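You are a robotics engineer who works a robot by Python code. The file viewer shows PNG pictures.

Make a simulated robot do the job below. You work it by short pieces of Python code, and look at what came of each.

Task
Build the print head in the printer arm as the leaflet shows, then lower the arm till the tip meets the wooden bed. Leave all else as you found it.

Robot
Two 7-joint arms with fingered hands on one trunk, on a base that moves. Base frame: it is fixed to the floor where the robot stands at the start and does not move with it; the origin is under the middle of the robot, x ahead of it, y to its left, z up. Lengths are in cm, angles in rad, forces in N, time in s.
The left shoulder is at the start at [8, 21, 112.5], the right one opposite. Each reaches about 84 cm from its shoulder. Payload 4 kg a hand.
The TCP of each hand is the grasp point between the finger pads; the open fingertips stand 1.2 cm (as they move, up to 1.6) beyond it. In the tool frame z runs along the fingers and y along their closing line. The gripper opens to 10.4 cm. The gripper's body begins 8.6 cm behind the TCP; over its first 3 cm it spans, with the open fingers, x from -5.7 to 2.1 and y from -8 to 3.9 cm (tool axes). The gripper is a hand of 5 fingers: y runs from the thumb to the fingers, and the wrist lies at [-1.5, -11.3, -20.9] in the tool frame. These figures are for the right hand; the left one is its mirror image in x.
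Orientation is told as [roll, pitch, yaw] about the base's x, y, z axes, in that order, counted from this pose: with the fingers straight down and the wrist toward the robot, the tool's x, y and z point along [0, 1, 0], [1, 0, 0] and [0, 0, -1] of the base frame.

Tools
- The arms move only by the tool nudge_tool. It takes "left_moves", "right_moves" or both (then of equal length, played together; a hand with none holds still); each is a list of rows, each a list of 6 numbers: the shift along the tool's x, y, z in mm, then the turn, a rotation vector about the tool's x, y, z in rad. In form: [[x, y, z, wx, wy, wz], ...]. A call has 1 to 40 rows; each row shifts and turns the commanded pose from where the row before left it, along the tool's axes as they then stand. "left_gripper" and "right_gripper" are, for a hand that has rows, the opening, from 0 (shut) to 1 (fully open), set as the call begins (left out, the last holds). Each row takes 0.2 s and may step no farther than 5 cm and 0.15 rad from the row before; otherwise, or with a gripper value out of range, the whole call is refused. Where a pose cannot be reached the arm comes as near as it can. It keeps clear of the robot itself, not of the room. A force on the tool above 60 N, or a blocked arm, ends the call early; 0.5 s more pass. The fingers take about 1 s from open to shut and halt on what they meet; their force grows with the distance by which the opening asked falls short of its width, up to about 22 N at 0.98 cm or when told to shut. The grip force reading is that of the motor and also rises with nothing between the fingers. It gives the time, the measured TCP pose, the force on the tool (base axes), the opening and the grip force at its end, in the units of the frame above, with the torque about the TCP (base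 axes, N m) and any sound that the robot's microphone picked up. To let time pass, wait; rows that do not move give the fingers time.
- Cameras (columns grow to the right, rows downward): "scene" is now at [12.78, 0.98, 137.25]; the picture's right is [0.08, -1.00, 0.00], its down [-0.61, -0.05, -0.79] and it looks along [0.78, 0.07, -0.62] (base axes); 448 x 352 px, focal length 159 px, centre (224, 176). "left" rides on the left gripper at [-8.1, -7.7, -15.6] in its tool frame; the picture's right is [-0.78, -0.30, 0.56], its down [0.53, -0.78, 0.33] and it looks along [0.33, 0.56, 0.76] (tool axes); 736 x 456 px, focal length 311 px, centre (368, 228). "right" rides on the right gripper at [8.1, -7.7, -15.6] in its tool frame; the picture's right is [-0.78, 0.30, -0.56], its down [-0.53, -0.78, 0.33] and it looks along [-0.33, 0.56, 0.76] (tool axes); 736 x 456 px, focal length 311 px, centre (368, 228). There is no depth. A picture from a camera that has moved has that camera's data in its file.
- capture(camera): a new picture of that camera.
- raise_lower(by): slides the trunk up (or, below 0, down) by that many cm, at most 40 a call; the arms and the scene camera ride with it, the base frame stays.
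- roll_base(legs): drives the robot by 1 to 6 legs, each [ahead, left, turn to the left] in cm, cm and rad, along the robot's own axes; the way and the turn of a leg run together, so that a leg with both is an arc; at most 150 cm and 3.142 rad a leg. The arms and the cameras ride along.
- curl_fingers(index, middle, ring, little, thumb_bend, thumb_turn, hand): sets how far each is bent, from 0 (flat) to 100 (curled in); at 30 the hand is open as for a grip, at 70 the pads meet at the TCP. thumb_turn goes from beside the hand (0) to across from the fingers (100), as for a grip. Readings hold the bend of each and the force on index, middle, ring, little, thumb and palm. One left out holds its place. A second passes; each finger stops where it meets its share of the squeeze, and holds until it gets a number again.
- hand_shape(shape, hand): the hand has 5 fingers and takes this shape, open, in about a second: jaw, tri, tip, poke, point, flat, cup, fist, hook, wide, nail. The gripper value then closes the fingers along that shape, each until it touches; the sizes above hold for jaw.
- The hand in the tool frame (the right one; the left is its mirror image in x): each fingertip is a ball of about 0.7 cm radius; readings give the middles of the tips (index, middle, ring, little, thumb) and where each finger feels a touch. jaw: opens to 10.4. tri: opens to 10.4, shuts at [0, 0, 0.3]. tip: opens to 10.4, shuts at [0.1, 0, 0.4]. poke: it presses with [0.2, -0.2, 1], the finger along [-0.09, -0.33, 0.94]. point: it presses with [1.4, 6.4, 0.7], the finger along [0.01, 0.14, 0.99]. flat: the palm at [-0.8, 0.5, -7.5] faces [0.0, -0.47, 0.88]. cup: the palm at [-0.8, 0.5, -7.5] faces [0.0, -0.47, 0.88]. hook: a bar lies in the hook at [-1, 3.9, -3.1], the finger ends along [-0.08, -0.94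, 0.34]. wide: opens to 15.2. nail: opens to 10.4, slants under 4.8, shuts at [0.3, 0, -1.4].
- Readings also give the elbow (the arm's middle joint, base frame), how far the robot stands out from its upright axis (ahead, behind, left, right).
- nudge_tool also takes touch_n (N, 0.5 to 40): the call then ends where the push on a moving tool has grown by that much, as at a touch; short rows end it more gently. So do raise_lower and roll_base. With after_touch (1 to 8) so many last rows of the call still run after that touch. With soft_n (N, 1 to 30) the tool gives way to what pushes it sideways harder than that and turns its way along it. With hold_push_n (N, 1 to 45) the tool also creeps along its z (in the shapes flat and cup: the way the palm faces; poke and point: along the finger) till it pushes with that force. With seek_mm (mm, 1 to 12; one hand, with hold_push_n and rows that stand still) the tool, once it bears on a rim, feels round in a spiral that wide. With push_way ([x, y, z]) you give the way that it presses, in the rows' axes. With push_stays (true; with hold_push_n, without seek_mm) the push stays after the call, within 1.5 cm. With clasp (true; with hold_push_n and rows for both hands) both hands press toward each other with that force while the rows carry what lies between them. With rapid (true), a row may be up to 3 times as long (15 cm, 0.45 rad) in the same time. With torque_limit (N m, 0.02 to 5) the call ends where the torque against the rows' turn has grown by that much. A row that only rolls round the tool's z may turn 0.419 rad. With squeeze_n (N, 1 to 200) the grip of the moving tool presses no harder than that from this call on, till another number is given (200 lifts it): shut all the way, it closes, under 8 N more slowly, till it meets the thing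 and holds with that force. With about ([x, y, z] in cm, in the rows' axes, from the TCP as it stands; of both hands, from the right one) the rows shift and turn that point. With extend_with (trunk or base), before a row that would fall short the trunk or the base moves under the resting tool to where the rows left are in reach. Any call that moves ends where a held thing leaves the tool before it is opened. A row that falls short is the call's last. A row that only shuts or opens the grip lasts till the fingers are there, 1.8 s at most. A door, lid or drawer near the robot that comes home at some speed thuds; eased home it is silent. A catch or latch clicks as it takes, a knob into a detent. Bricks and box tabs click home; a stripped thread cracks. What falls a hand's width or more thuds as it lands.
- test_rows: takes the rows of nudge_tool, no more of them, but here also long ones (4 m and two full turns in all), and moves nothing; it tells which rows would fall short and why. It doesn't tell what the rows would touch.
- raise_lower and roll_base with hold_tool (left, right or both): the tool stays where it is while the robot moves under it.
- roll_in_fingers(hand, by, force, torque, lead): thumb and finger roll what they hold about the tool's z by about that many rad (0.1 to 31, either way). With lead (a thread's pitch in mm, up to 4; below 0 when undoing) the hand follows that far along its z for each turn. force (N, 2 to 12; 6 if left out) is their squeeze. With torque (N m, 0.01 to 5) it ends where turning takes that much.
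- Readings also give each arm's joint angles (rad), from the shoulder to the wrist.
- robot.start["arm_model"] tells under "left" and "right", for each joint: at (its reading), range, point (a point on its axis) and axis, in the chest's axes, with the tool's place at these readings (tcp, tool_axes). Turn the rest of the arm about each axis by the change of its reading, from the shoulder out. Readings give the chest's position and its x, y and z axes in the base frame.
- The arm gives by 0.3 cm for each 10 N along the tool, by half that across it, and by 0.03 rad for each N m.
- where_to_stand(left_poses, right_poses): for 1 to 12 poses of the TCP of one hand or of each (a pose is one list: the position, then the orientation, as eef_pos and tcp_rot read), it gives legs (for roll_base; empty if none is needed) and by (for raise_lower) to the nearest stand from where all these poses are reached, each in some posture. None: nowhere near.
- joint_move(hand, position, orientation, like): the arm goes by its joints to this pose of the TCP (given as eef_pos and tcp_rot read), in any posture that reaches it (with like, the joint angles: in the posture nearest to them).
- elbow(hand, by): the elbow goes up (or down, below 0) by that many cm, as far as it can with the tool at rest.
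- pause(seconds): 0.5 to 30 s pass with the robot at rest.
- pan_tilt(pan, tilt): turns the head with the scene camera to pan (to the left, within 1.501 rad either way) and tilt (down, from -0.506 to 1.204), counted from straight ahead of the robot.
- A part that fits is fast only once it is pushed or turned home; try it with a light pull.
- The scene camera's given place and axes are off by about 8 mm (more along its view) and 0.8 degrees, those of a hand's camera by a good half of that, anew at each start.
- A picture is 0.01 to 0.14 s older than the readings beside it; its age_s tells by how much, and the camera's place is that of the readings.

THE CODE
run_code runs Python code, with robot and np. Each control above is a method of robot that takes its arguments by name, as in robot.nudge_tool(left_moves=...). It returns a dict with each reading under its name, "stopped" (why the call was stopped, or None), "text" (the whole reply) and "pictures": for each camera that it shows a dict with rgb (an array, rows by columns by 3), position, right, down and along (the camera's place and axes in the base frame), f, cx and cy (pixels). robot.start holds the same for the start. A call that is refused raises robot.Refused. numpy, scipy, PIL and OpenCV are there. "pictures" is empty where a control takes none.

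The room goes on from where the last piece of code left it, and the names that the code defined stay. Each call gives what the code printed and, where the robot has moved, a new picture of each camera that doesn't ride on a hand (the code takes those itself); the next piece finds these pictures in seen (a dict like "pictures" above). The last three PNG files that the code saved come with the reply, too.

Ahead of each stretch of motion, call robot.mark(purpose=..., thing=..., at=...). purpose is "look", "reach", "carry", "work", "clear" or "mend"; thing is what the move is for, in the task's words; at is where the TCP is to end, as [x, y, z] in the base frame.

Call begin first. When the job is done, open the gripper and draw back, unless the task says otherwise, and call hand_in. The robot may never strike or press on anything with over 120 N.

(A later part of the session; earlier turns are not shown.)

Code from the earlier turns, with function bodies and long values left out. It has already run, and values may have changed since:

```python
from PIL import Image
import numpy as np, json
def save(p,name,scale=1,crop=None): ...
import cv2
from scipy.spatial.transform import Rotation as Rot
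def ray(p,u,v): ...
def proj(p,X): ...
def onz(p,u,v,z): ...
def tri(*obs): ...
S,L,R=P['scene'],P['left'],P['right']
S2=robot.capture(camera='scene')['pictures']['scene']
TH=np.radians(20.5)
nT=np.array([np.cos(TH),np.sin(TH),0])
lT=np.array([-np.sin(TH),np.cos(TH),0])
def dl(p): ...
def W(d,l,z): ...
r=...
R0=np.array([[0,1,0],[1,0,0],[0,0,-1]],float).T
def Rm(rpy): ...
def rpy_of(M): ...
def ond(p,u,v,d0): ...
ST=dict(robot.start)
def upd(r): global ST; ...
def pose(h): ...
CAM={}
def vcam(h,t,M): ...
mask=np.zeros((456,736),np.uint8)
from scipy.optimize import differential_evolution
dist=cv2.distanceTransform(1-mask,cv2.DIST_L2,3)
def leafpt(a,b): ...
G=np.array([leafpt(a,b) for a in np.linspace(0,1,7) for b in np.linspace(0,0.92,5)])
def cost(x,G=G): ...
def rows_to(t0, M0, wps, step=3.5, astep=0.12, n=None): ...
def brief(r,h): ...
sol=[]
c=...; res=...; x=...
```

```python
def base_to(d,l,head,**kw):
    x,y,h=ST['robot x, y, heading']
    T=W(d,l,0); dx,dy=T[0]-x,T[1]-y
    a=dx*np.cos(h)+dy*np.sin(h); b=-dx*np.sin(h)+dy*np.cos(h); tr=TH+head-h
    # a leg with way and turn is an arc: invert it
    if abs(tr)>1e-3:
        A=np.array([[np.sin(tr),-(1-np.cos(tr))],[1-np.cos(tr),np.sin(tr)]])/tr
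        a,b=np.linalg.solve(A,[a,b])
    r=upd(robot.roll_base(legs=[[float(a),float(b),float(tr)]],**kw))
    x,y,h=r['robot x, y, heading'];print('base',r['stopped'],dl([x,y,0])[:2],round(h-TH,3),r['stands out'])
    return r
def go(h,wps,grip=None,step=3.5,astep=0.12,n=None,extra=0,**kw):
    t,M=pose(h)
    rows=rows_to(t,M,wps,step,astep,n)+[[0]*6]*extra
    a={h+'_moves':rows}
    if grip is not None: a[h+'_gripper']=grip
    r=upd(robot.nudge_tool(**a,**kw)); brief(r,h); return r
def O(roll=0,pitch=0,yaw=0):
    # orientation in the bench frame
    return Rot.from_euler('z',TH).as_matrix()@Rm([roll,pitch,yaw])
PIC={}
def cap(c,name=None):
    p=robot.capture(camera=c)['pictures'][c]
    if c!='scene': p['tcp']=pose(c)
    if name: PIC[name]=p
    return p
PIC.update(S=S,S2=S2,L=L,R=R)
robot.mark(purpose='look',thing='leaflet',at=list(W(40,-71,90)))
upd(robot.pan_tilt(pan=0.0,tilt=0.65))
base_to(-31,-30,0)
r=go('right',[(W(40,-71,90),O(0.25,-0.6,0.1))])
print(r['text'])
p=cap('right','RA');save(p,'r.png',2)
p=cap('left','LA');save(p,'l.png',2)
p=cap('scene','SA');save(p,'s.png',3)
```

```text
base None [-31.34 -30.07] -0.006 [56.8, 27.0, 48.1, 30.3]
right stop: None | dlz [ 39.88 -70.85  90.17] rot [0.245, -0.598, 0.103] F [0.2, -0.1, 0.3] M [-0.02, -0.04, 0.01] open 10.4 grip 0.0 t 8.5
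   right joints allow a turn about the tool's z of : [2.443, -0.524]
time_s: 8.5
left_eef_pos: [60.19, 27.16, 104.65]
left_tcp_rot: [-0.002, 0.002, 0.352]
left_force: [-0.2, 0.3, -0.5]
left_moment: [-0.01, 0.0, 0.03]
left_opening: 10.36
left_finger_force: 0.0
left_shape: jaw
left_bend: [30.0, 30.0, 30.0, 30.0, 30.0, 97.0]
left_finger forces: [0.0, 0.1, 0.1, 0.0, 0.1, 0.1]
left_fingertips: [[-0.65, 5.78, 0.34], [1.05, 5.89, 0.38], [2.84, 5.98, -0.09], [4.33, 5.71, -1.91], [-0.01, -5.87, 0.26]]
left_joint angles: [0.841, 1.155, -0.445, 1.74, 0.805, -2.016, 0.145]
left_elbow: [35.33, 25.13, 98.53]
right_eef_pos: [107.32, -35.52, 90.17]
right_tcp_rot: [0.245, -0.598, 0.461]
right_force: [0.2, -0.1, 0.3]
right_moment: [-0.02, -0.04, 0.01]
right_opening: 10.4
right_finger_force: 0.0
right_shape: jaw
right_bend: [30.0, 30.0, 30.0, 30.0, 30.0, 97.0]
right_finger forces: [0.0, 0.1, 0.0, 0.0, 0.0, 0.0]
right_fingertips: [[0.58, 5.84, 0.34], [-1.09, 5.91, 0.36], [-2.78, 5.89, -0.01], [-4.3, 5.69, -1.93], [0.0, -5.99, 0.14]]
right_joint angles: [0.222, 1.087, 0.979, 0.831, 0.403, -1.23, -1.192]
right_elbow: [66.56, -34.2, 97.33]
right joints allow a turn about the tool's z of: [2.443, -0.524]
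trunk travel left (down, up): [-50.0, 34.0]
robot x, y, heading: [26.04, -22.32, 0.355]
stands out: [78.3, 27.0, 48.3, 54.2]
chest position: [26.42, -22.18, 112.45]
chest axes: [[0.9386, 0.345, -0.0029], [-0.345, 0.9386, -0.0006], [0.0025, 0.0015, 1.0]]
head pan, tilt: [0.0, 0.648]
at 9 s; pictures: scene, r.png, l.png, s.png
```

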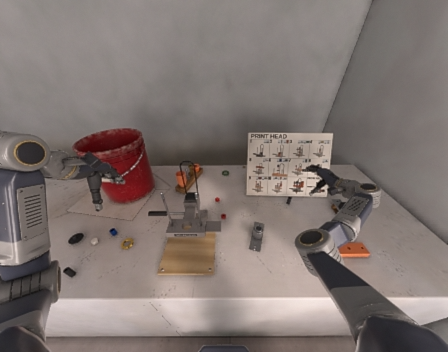

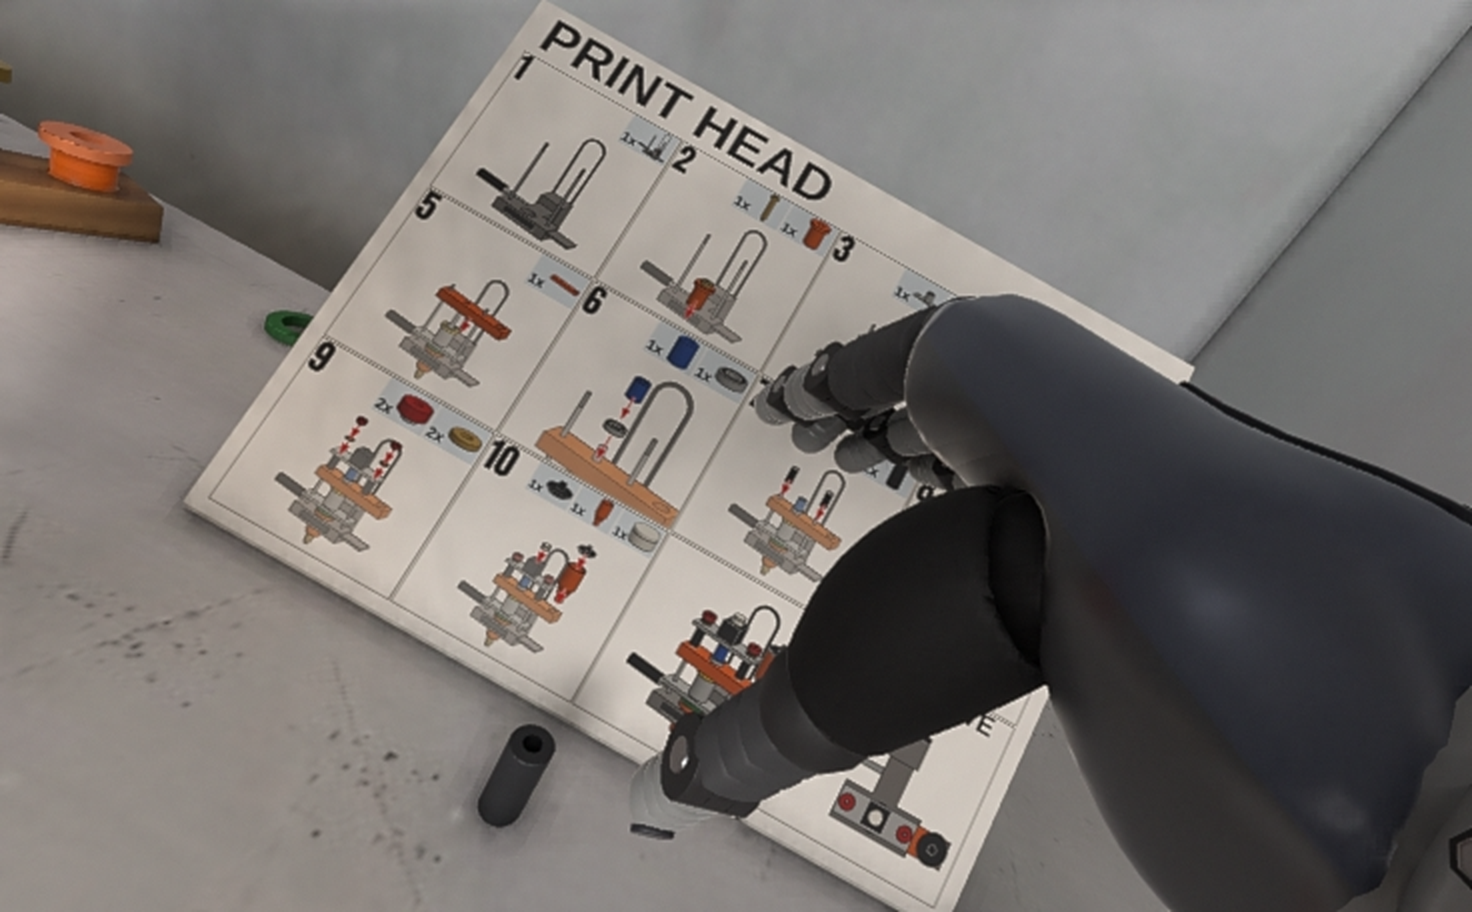

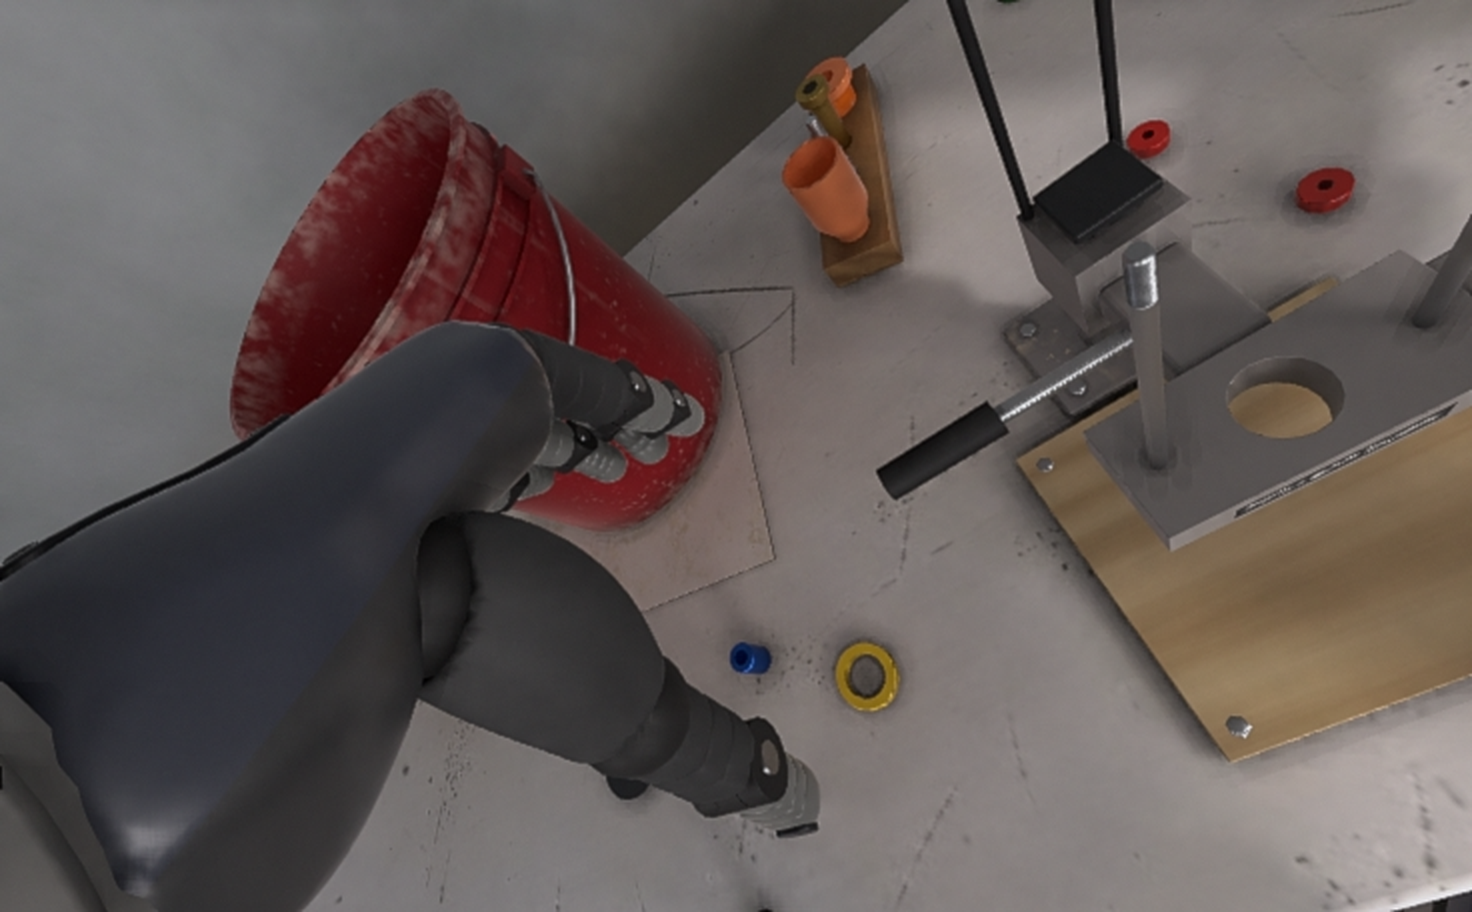

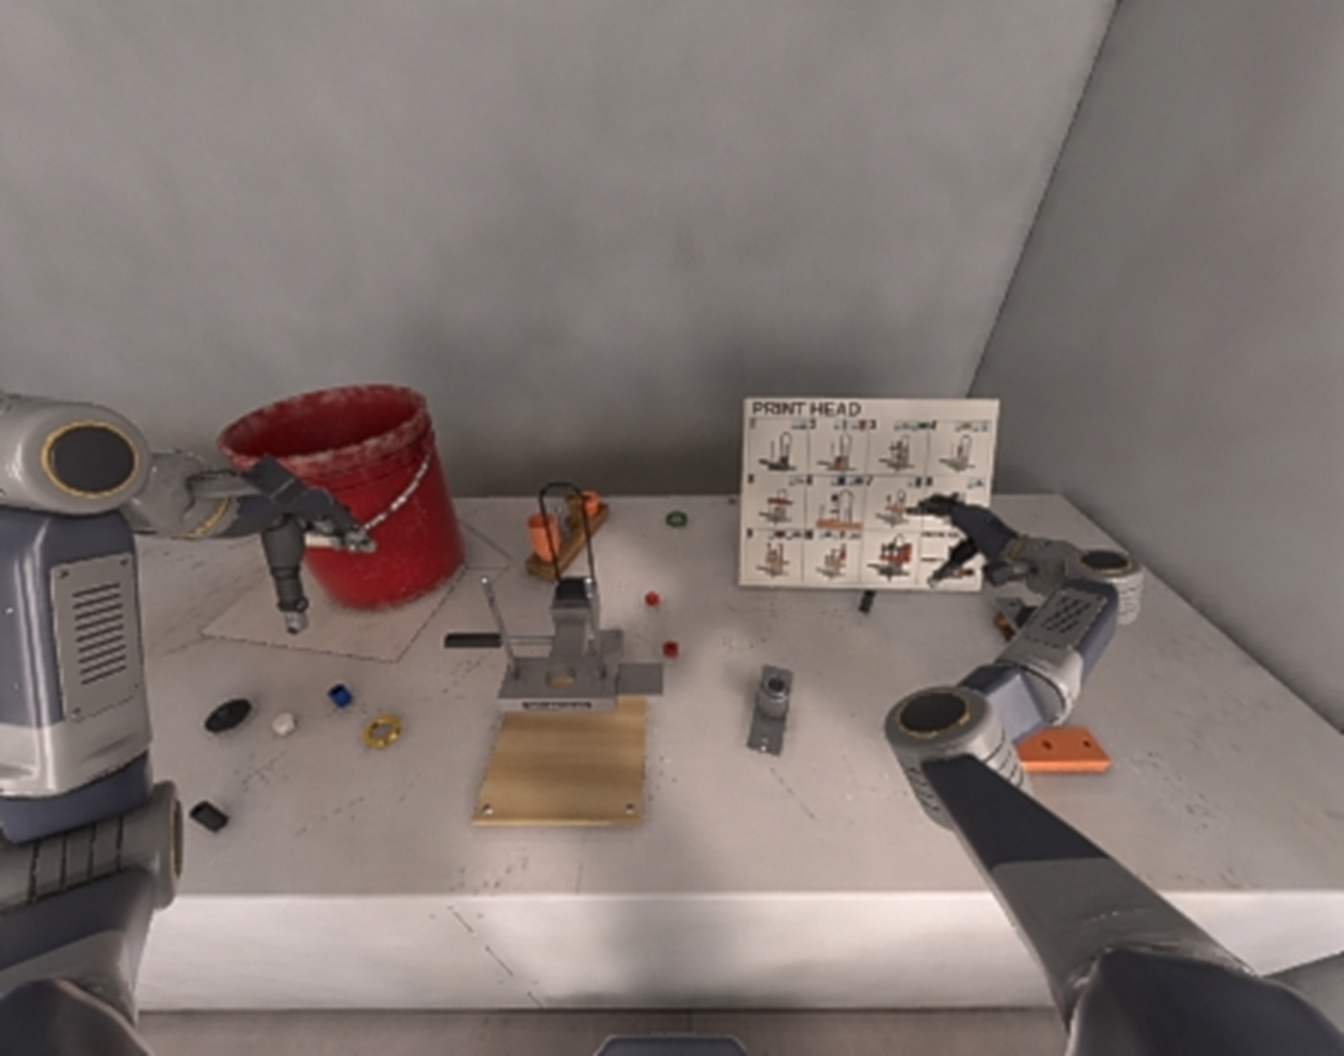

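```python
def rect(p,quad,name,w=1600,h=1200):
    H=cv2.getPerspectiveTransform(np.float32(quad),np.float32([[0,0],[w,0],[w,h],[0,h]]))
    im=cv2.warpPerspective(np.asarray(p['rgb']),H,(w,h),flags=cv2.INTER_LANCZOS4)
    Image.fromarray(im).save(name); return im
# corners of panel block: top-left of 1, top-right of 2, bottom-right of 10, bottom-left of 9
im=rect(PIC['RA'],np.array([(523,52),(836,227),(573,703),(208,497)])/2,'a.png',1200,1250)
save(PIC['SA'],'s.png',8,(230,120,400,270))
```

```text
at 9 s; pictures: a.png, s.png
```

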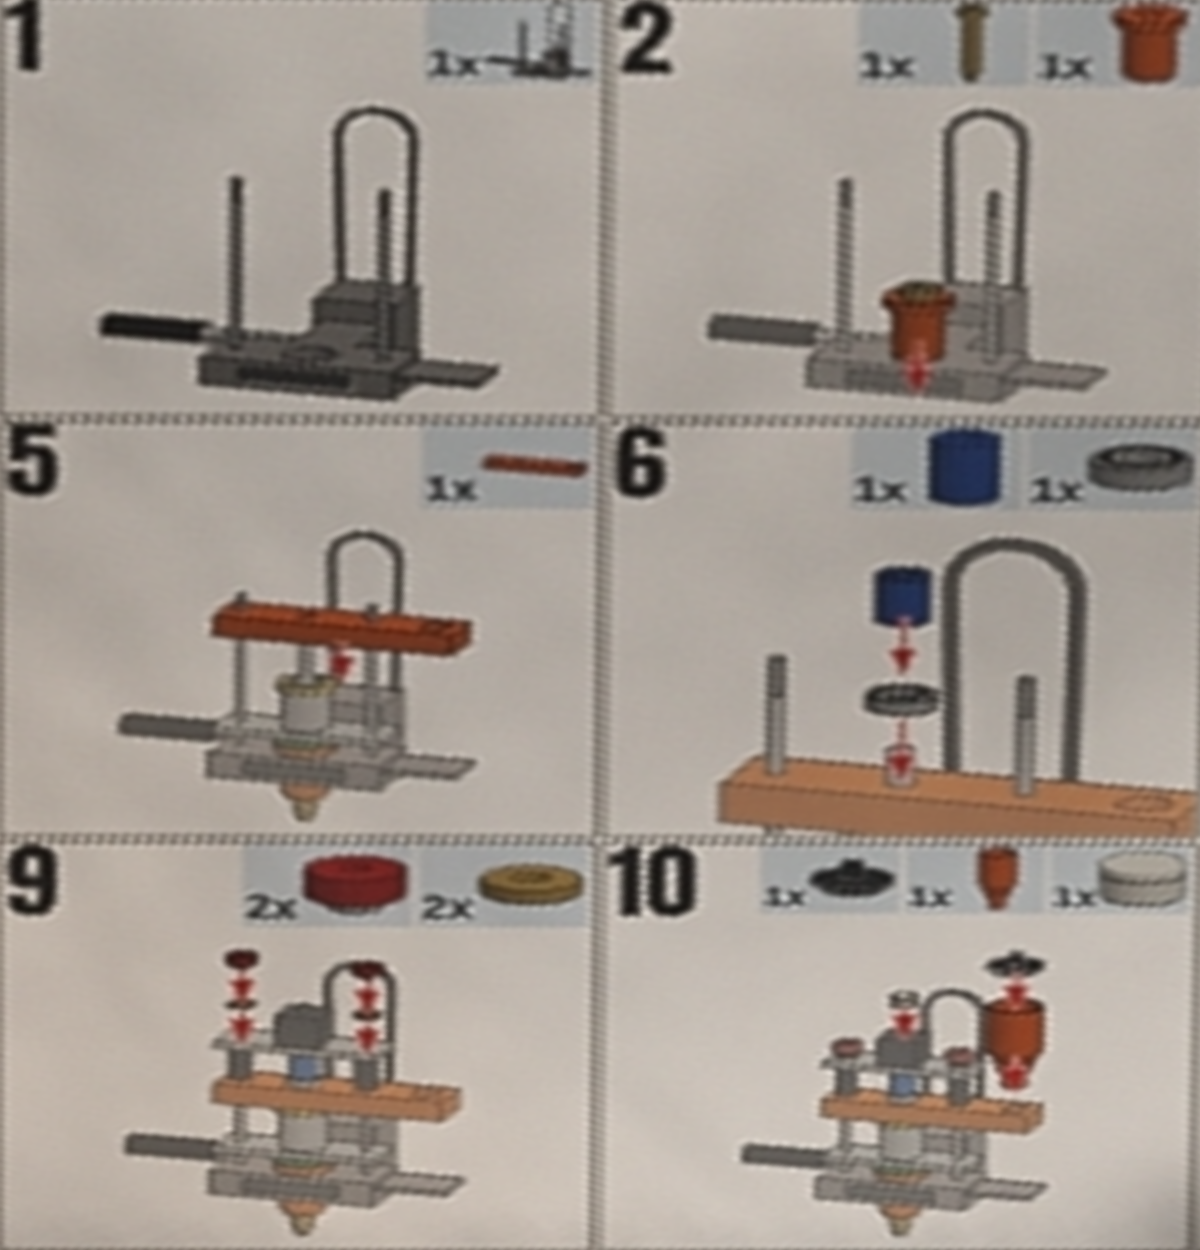

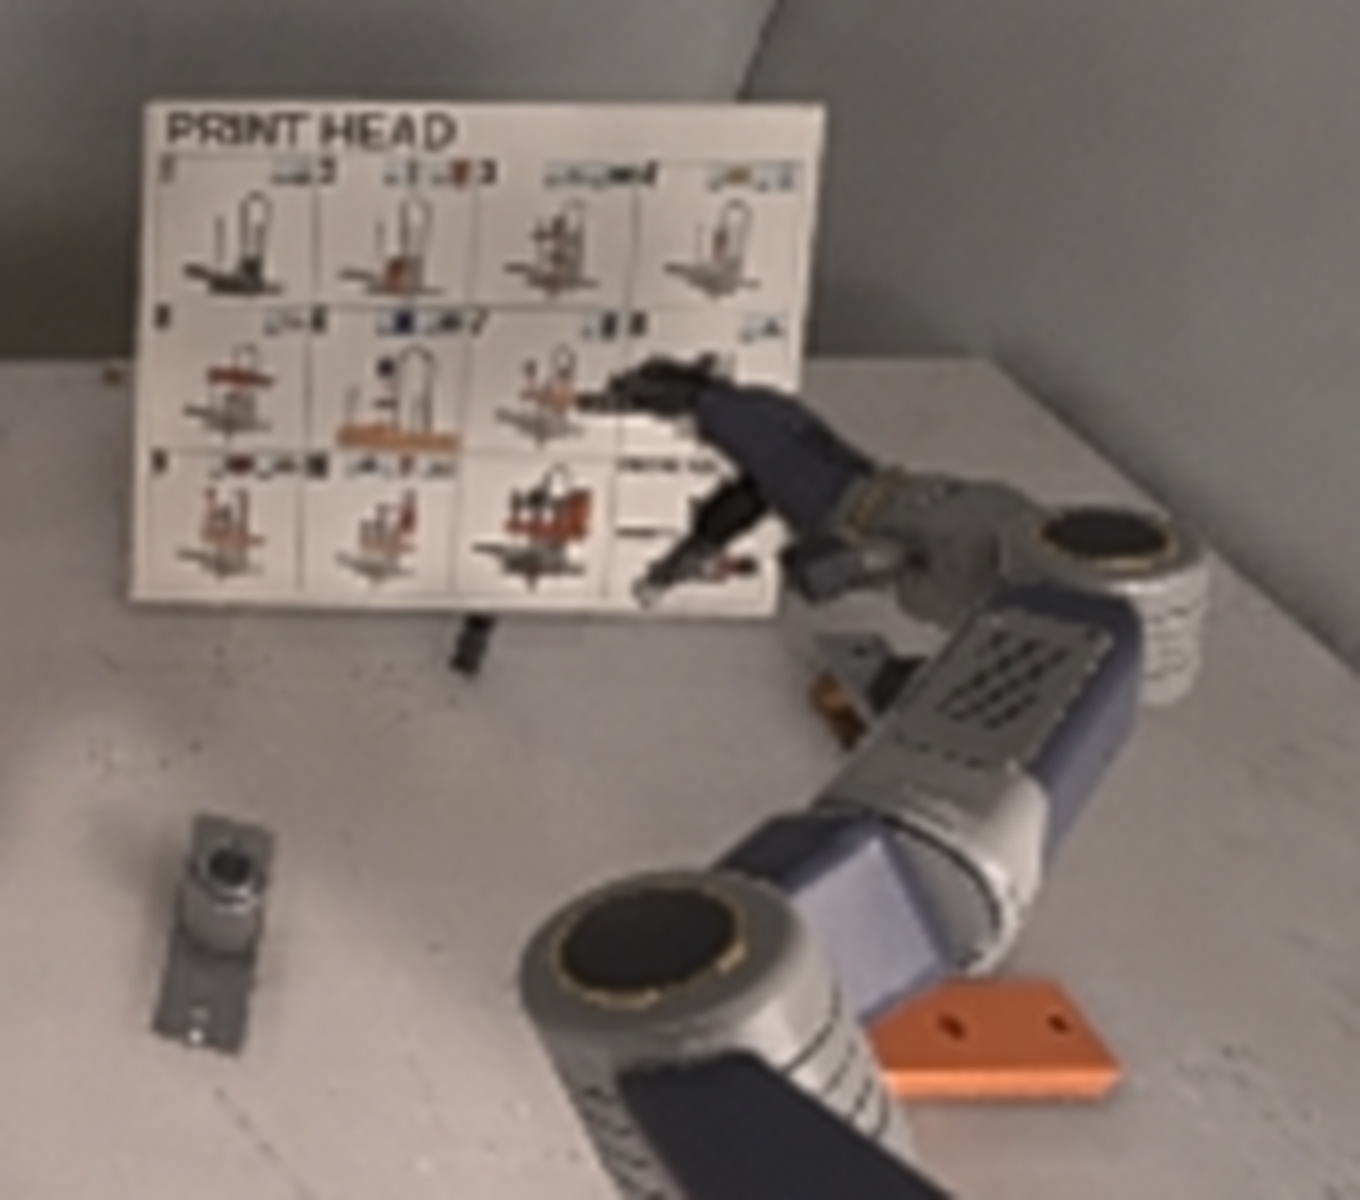

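```python
def test(h,wps):
    t,M=pose(h); rows=rows_to(t,M,wps,step=4.5,astep=0.14)
    r=robot.test_rows(**{h+'_moves':rows}); print(r['text']); return r
def cost2(x,Gh):
    t=W(*x[:3]);M=O(*x[3:]); wr=t+M@np.array([-1.5,-11.3,-20.9])
    return cost(x,Gh)+5*max(0,np.linalg.norm(wr-W(-23.5,-51,112.5))-56)
Gh=np.array([leafpt(a,b) for a in np.linspace(0.5,0.98,4) for b in np.linspace(0.03,0.9,5)])
res=differential_evolution(lambda x:cost2(x,Gh),[(15,47),(-102,-60),(84,110),(-0.5,0.5),(-1.2,0),(-0.5,0.6)],seed=0,maxiter=80,tol=1e-3)
x=res.x;c=vcam('right',W(*x[:3]),O(*x[3:]));print(x,res.fun,dl(c['position']),proj(c,Gh[[0,4,-5,-1]]).tolist())
test('right',[(W(*x[:3]),O(*x[3:]))])
```

```text
[ 39.09 -89.4   91.76   0.39  -0.65  -0.5 ] -80.7882563794875 [ 25.08 -80.13 101.07] [[8.000000038873395, 373.26382637363463], [79.81685057653465, 9.181777163485748], [275.0692389034944, 364.5989327292781], [328.41152086881976, 106.18418607762673]]
every row is in reach
right fingertips at the last pose, as now bent (base frame): [[117.5, -53.3, 95.4], [117.8, -54.9, 94.8], [117.8, -56.6, 94.6], [116.6, -58.6, 95.4], [108.3, -52.5, 88.1]]
at 9 s; pictures: scene
```

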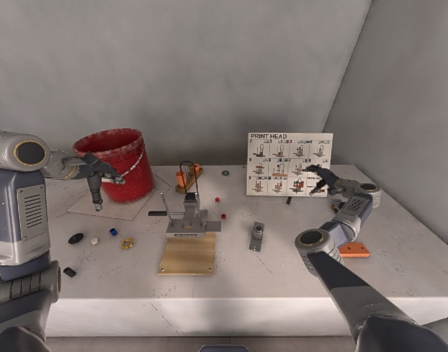

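```python
robot.mark(purpose='look',thing='leaflet',at=list(W(*x[:3])))
r=go('right',[(W(*x[:3]),O(*x[3:]))])
p=cap('right','RB');save(p,'r.png',2)
p=cap('scene','SB');save(p,'s.png',3)
```

```text
right stop: None | dlz [ 39.01 -89.23  91.78] rot [0.397, -0.653, -0.503] F [-0.5, 0.5, -0.3] M [0.03, 0.01, 0.03] open 10.4 grip 0.1 t 10.8
   right joints allow a turn about the tool's z of : [1.745, -0.524]
at 11 s; pictures: scene, r.png, s.png
```

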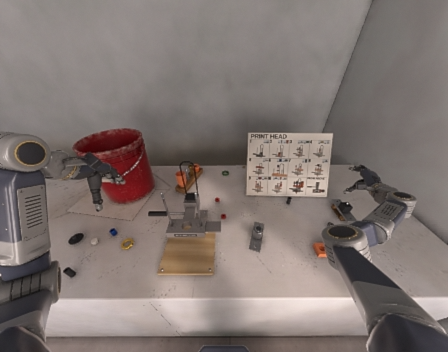

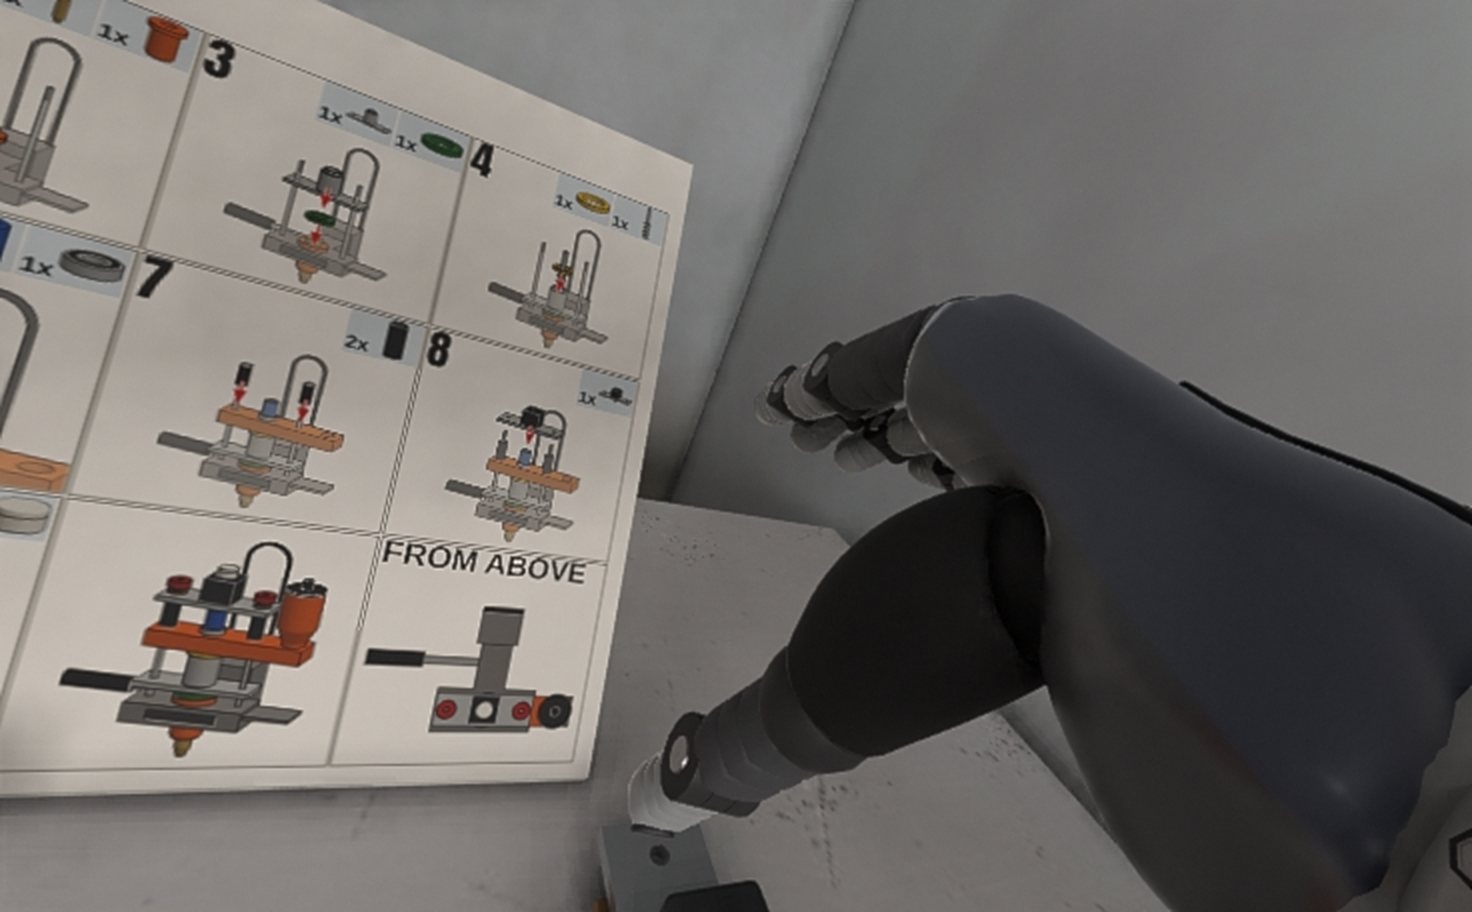

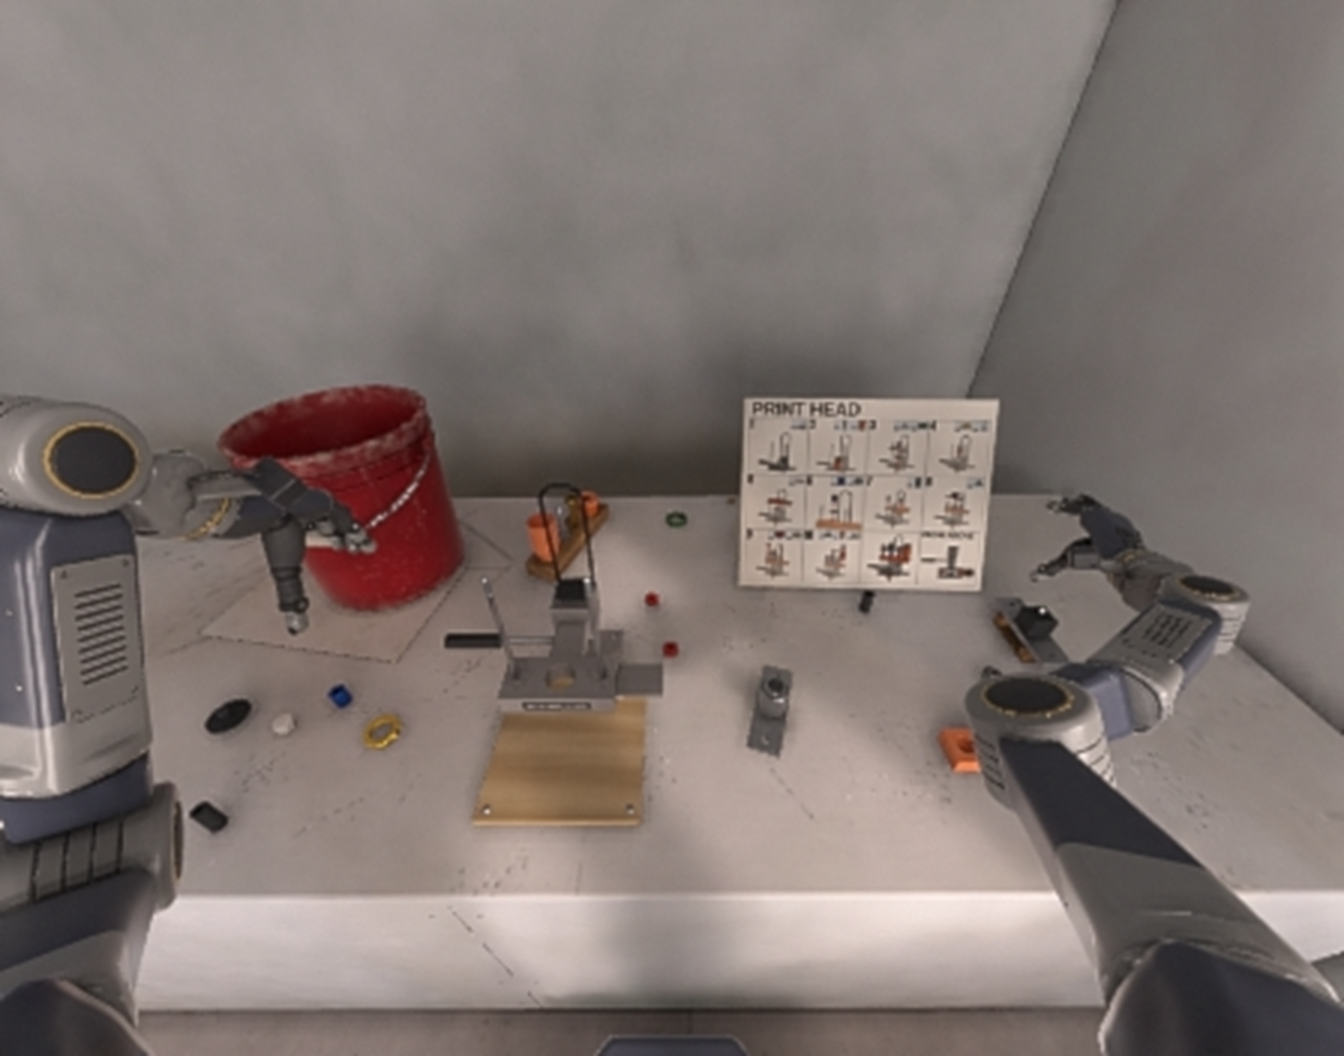

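```python
def capavg(c,n=4,name=None):
    ps=[cap(c) for i in range(n)]
    p=ps[-1];p['rgb']=np.mean([np.asarray(q['rgb'],float) for q in ps],0).round().astype(np.uint8)
    if name: PIC[name]=p
    return p
p=capavg('right',4,'RB')
rect(p,np.array([(205,32),(668,212),(638,380),(138,252)])/2,'a.png',1600,620)
rect(p,np.array([(138,252),(638,380),(574,760),(-5,772)])/2,'b.png',1500,1100)
rect(PIC['RA'],np.array([(676,135),(840,222),(762,375),(595,283)])/2+[[0,-4],[0,-4],[0,0],[0,0]],'c.png',1000,800)
```

```text
at 11 s; pictures: a.png, b.png, c.png
```

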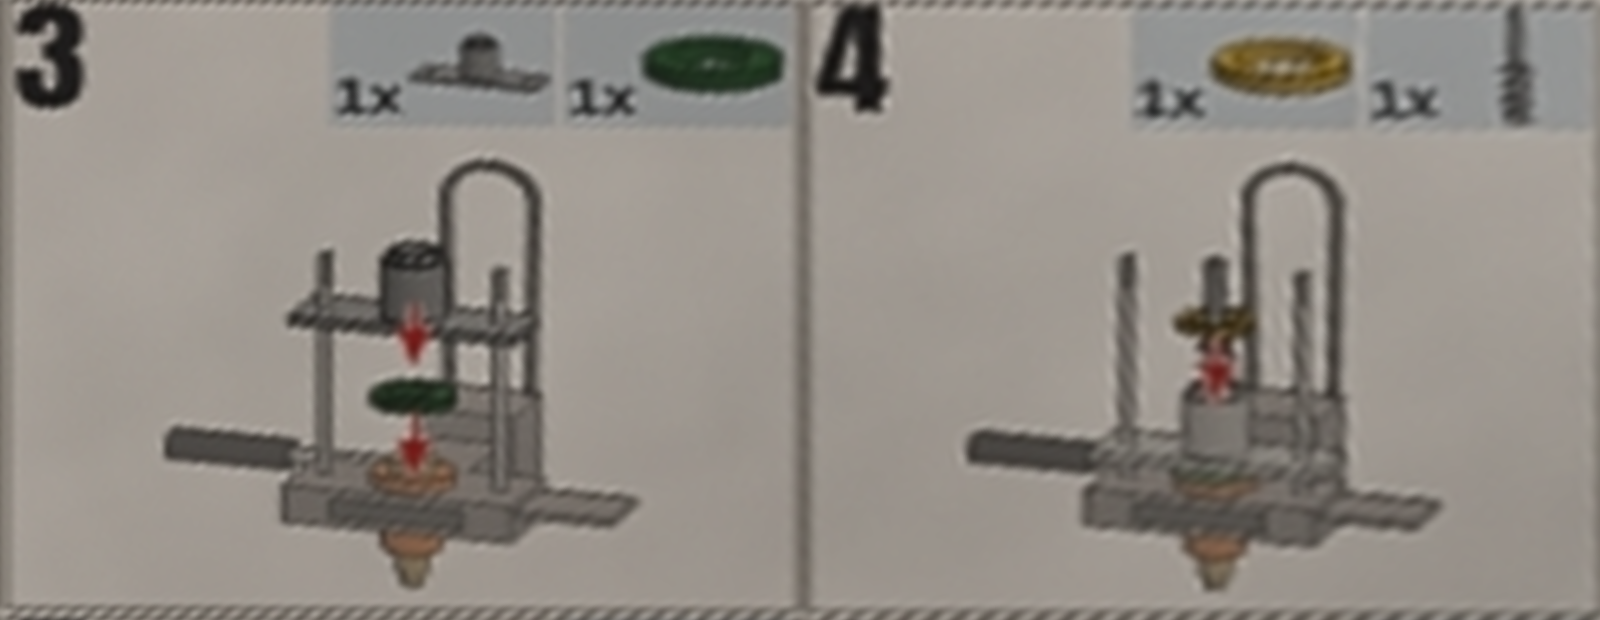

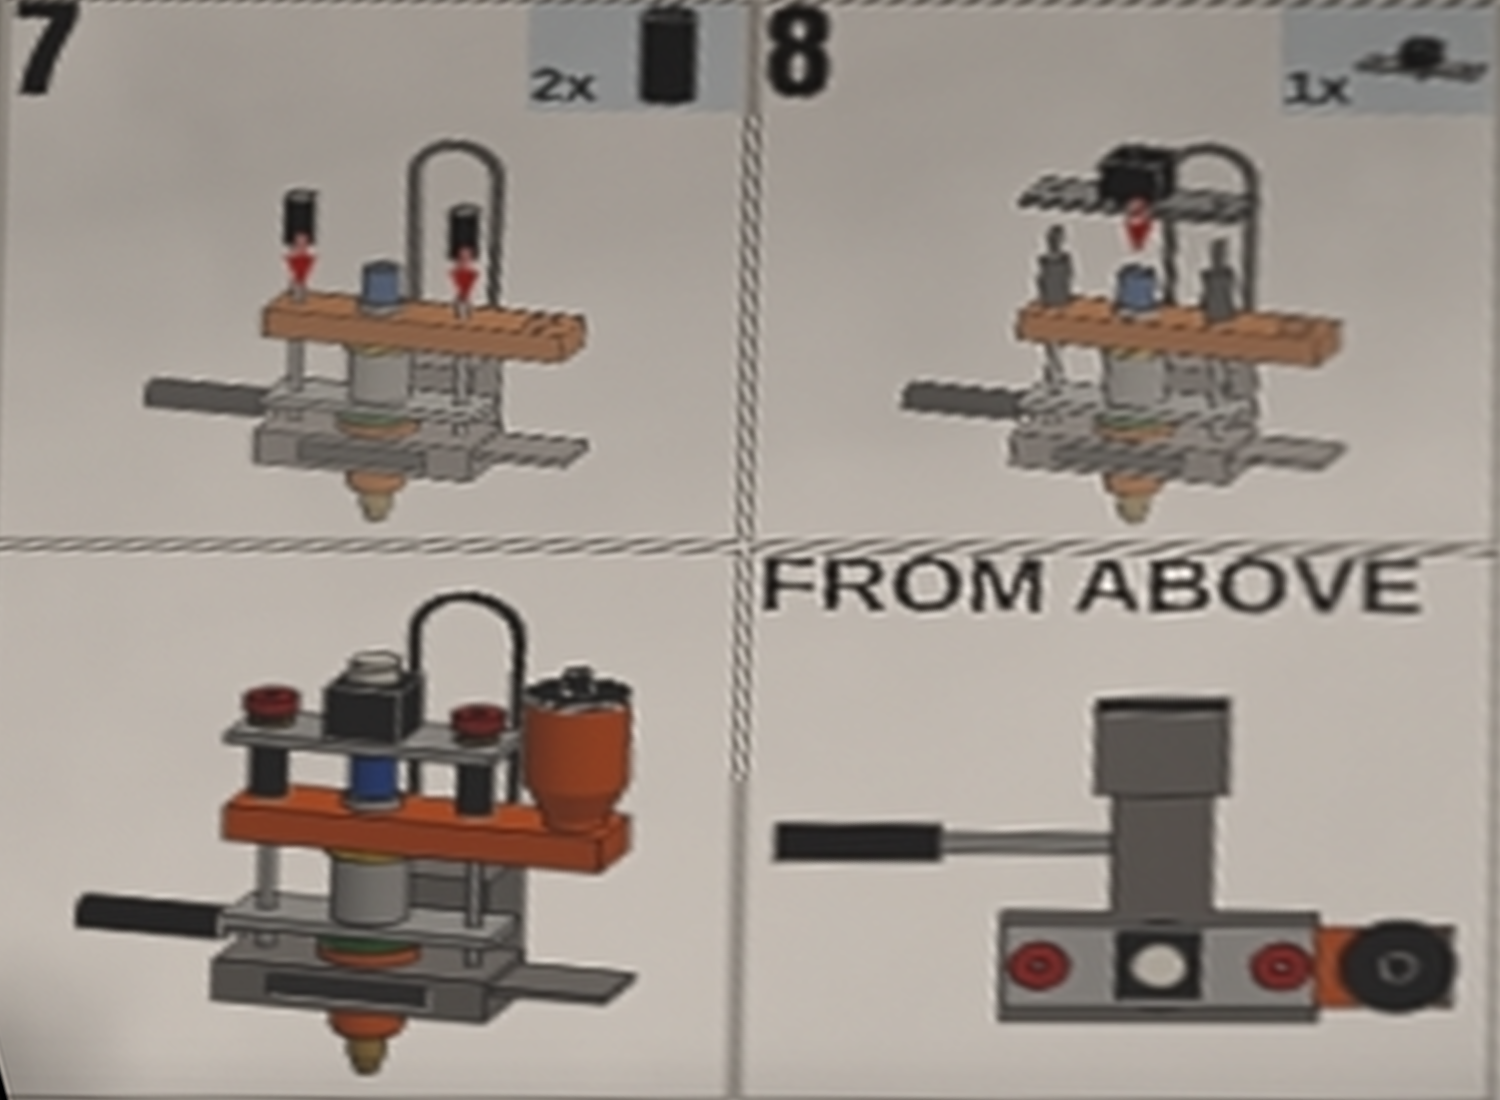

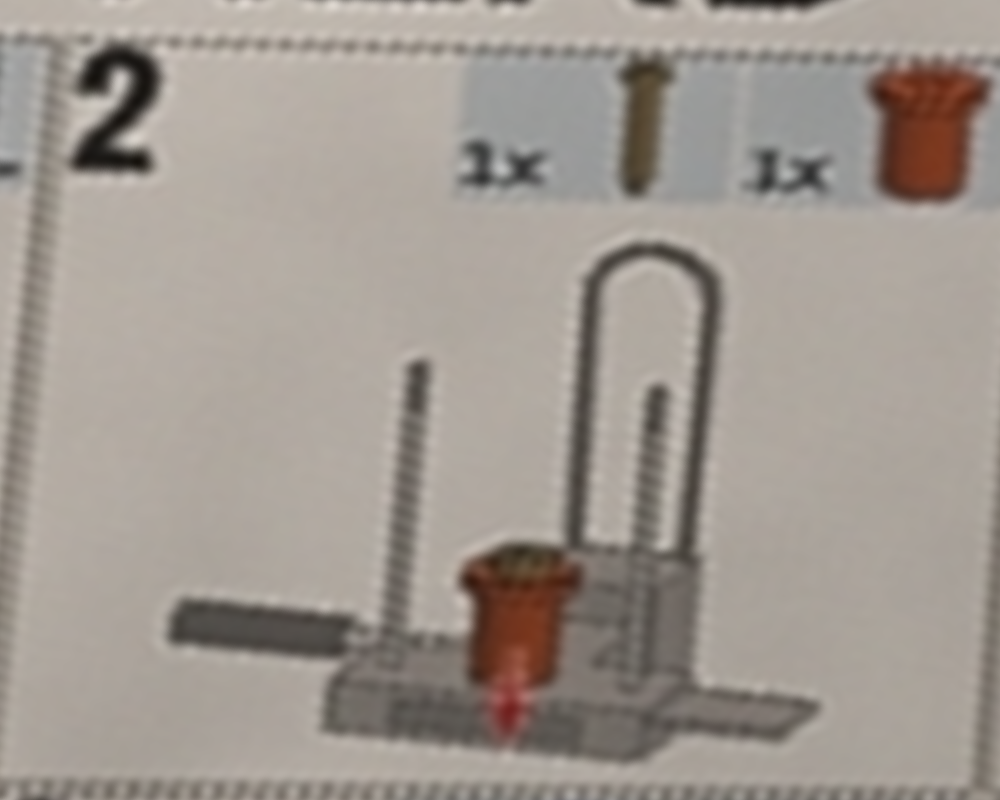

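```python
def vline(obs):
    A=np.zeros((2,2));b=np.zeros(2);rs=[]
    for p,u,v in obs:
        o,d=ray(p,u,v);o=dl(o)[:2];d=np.array([d@nT,d@lT]);d/=np.linalg.norm(d)
        M=np.eye(2)-np.outer(d,d);A+=M;b+=M@o;rs.append((o,M))
    X=np.linalg.solve(A,b);return X,[round(float(np.linalg.norm(M@(X-o))),1) for o,M in rs]
SA,RA,RB,LA=PIC['SA'],PIC['RA'],PIC['RB'],PIC['LA']
print(vline([(S,860/3,330/3),(S,935/3,0),(SA,1118/3,0),(SA,968/3,398/3),(RA,1193/2,362/2),(RA,1472/2,27/2),(RB,855/2,0),(RB,670/2,500/2)]))
for n,(u,v) in dict(green=(677,520),brass=(731,501),red1=(652,600),red2=(671,651),standN=(540,580),standF=(600,512),edge=(670,893),edgeL=(150,893),edgeR=(1340,893),back=(640,496),spacer=(866,609),barrel=(770,715),motor=(1028,640),bearing=(990,672),orL=(955,770),orR=(1110,770),yel=(382,733),blue=(341,700),white=(286,726),lid=(228,718),sp=(216,822),floor=(600,1010)).items():
    print(n,dl(onz(SA,u/3,v/3,69.8 if n!='floor' else 0)))
print('green',*tri((RA,292/2,325/2),(SA,677/3,519/3),(L,830/2,12/2)),dl(tri((RA,292/2,325/2),(SA,677/3,519/3),(L,830/2,12/2))[0]))
print('sleeve',dl(tri((RA,85/2,142/2),(LA,832/2,76/2))[0]),tri((RA,85/2,142/2),(LA,832/2,76/2))[1])
print('brass',dl(tri((SA,731/3,501/3),(R,747/2,3/2),(S,702/3,448/3))[0]),dl(onz(R,747/2,3/2,70)),dl(onz(R,790/2,45/2,70)))
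```

```text
(array([ 145.82, -137.22]), [0.1, 0.5, 0.8, 0.4, 0.8, 0.7, 0.3, 0.5])
green [ 73.26 -31.88  69.8 ]
brass [ 81.29 -45.63  69.8 ]
red1 [ 46.95 -26.63  69.8 ]
red2 [ 34.66 -30.28  69.8 ]
standN [52.71 -3.58 69.8 ]
standF [ 76.66 -13.11  69.8 ]
edge [ -0.13 -30.01  69.8 ]
edgeL [ 0.22 30.58 69.8 ]
edgeR [  -0.6  -108.17   69.8 ]
back [ 83.7  -22.55  69.8 ]
spacer [ 44.36 -67.6   69.8 ]
barrel [ 22.4 -45.5  69.8]
motor [ 36.73 -94.09  69.8 ]
bearing [ 30.02 -83.67  69.8 ]
orL [ 13.84 -70.04  69.8 ]
orR [ 13.72 -91.8   69.8 ]
yel [19.8  12.95 69.8 ]
blue [25.37 22.08 69.8 ]
white [21.   27.99 69.8 ]
lid [22.37 37.71 69.8 ]
sp [ 7.76 28.58 69.8 ]
floor [ -0.61 -15.57   0.  ]
green [124.55  13.17  71.58] [0.28, 1.23, 1.01] [ 73.08 -31.28  71.58]
sleeve [ 73.06 -11.13  78.11] [0.23, 0.23]
brass [ 77.25 -44.64  72.67] [ 84.55 -47.2   70.  ] [ 82.01 -54.93  70.  ]
at 11 s; pictures: none, as the robot has not moved
```

```python
def wts(h,poses):
    ps=[[float(a) for a in list(t)+list(rpy_of(M))] for t,M in poses]
    r=robot.where_to_stand(**{h+'_poses':ps})
    legs=r.get('legs')
    if legs is None: return None
    x,y,hh=ST['robot x, y, heading']
    for a,b,tr in legs:
        if abs(tr)>1e-6:
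            A=np.array([[np.sin(tr),-(1-np.cos(tr))],[1-np.cos(tr),np.sin(tr)]])/tr; a,b=A@[a,b]
        x+=a*np.cos(hh)-b*np.sin(hh);y+=a*np.sin(hh)+b*np.cos(hh);hh+=tr
    return np.round(dl([x,y,0])[:2],1).tolist(),round(hh-TH,2),r['by']
for nm,(d,l,z) in dict(green=(73,-31.5,71),washer=(81,-45.6,71),sleeve=(73,-11,77),noz=(67,-9,82)).items():
    for o in [(0,0,np.pi),(0,0,np.pi/2),(0,-0.9,0),(0,-0.5,0),(0,0,0)]:
        print(nm,np.round(o,2),wts('right',[(W(d,l,z),O(*o))]),wts('left',[(W(d,l,z),O(*o))]))
```

```text
green [0.   0.   3.14] None None
green [0.   0.   1.57] None None
green [ 0.  -0.9  0. ] None None
green [ 0.  -0.5  0. ] None None
green [0 0 0] None None
washer [0.   0.   3.14] None None
washer [0.   0.   1.57] None None
washer [ 0.  -0.9  0. ] None None
washer [ 0.  -0.5  0. ] None None
washer [0 0 0] None None
sleeve [0.   0.   3.14] None None
sleeve [0.   0.   1.57] None None
sleeve [ 0.  -0.9  0. ] None None
sleeve [ 0.  -0.5  0. ] None None
sleeve [0 0 0] None None
noz [0.   0.   3.14] None None
noz [0.   0.   1.57] None None
noz [ 0.  -0.9  0. ] ([-31.6, -15.0], np.float64(1.04), -20.0) ([-31.6, -15.0], np.float64(-1.05), -20.0)
noz [ 0.  -0.5  0. ] None None
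noz [0 0 0] None None
at 11 s; pictures: scene
```

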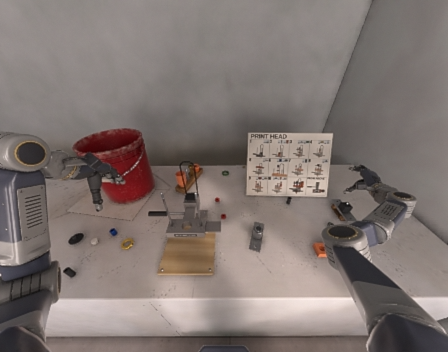

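```python
robot.mark(purpose='look',thing='way round the bench',at=list(pose('right')[0]))
upd(robot.pan_tilt(pan=0.0,tilt=1.2))
p=cap('scene','SD');save(p,'s.png',3)
print({k:v for k,v in p.items() if k!='rgb'})
```

```text
{'position': array([ 34.93, -19.15, 133.07]), 'right': array([ 0.34, -0.94, -0.  ]), 'down': array([-0.88, -0.32, -0.36]), 'along': array([ 0.34,  0.12, -0.93]), 'f': 159.1, 'cx': 224.0, 'cy': 176.0, 'age_s': 0.04}
at 12 s; pictures: scene, s.png
```

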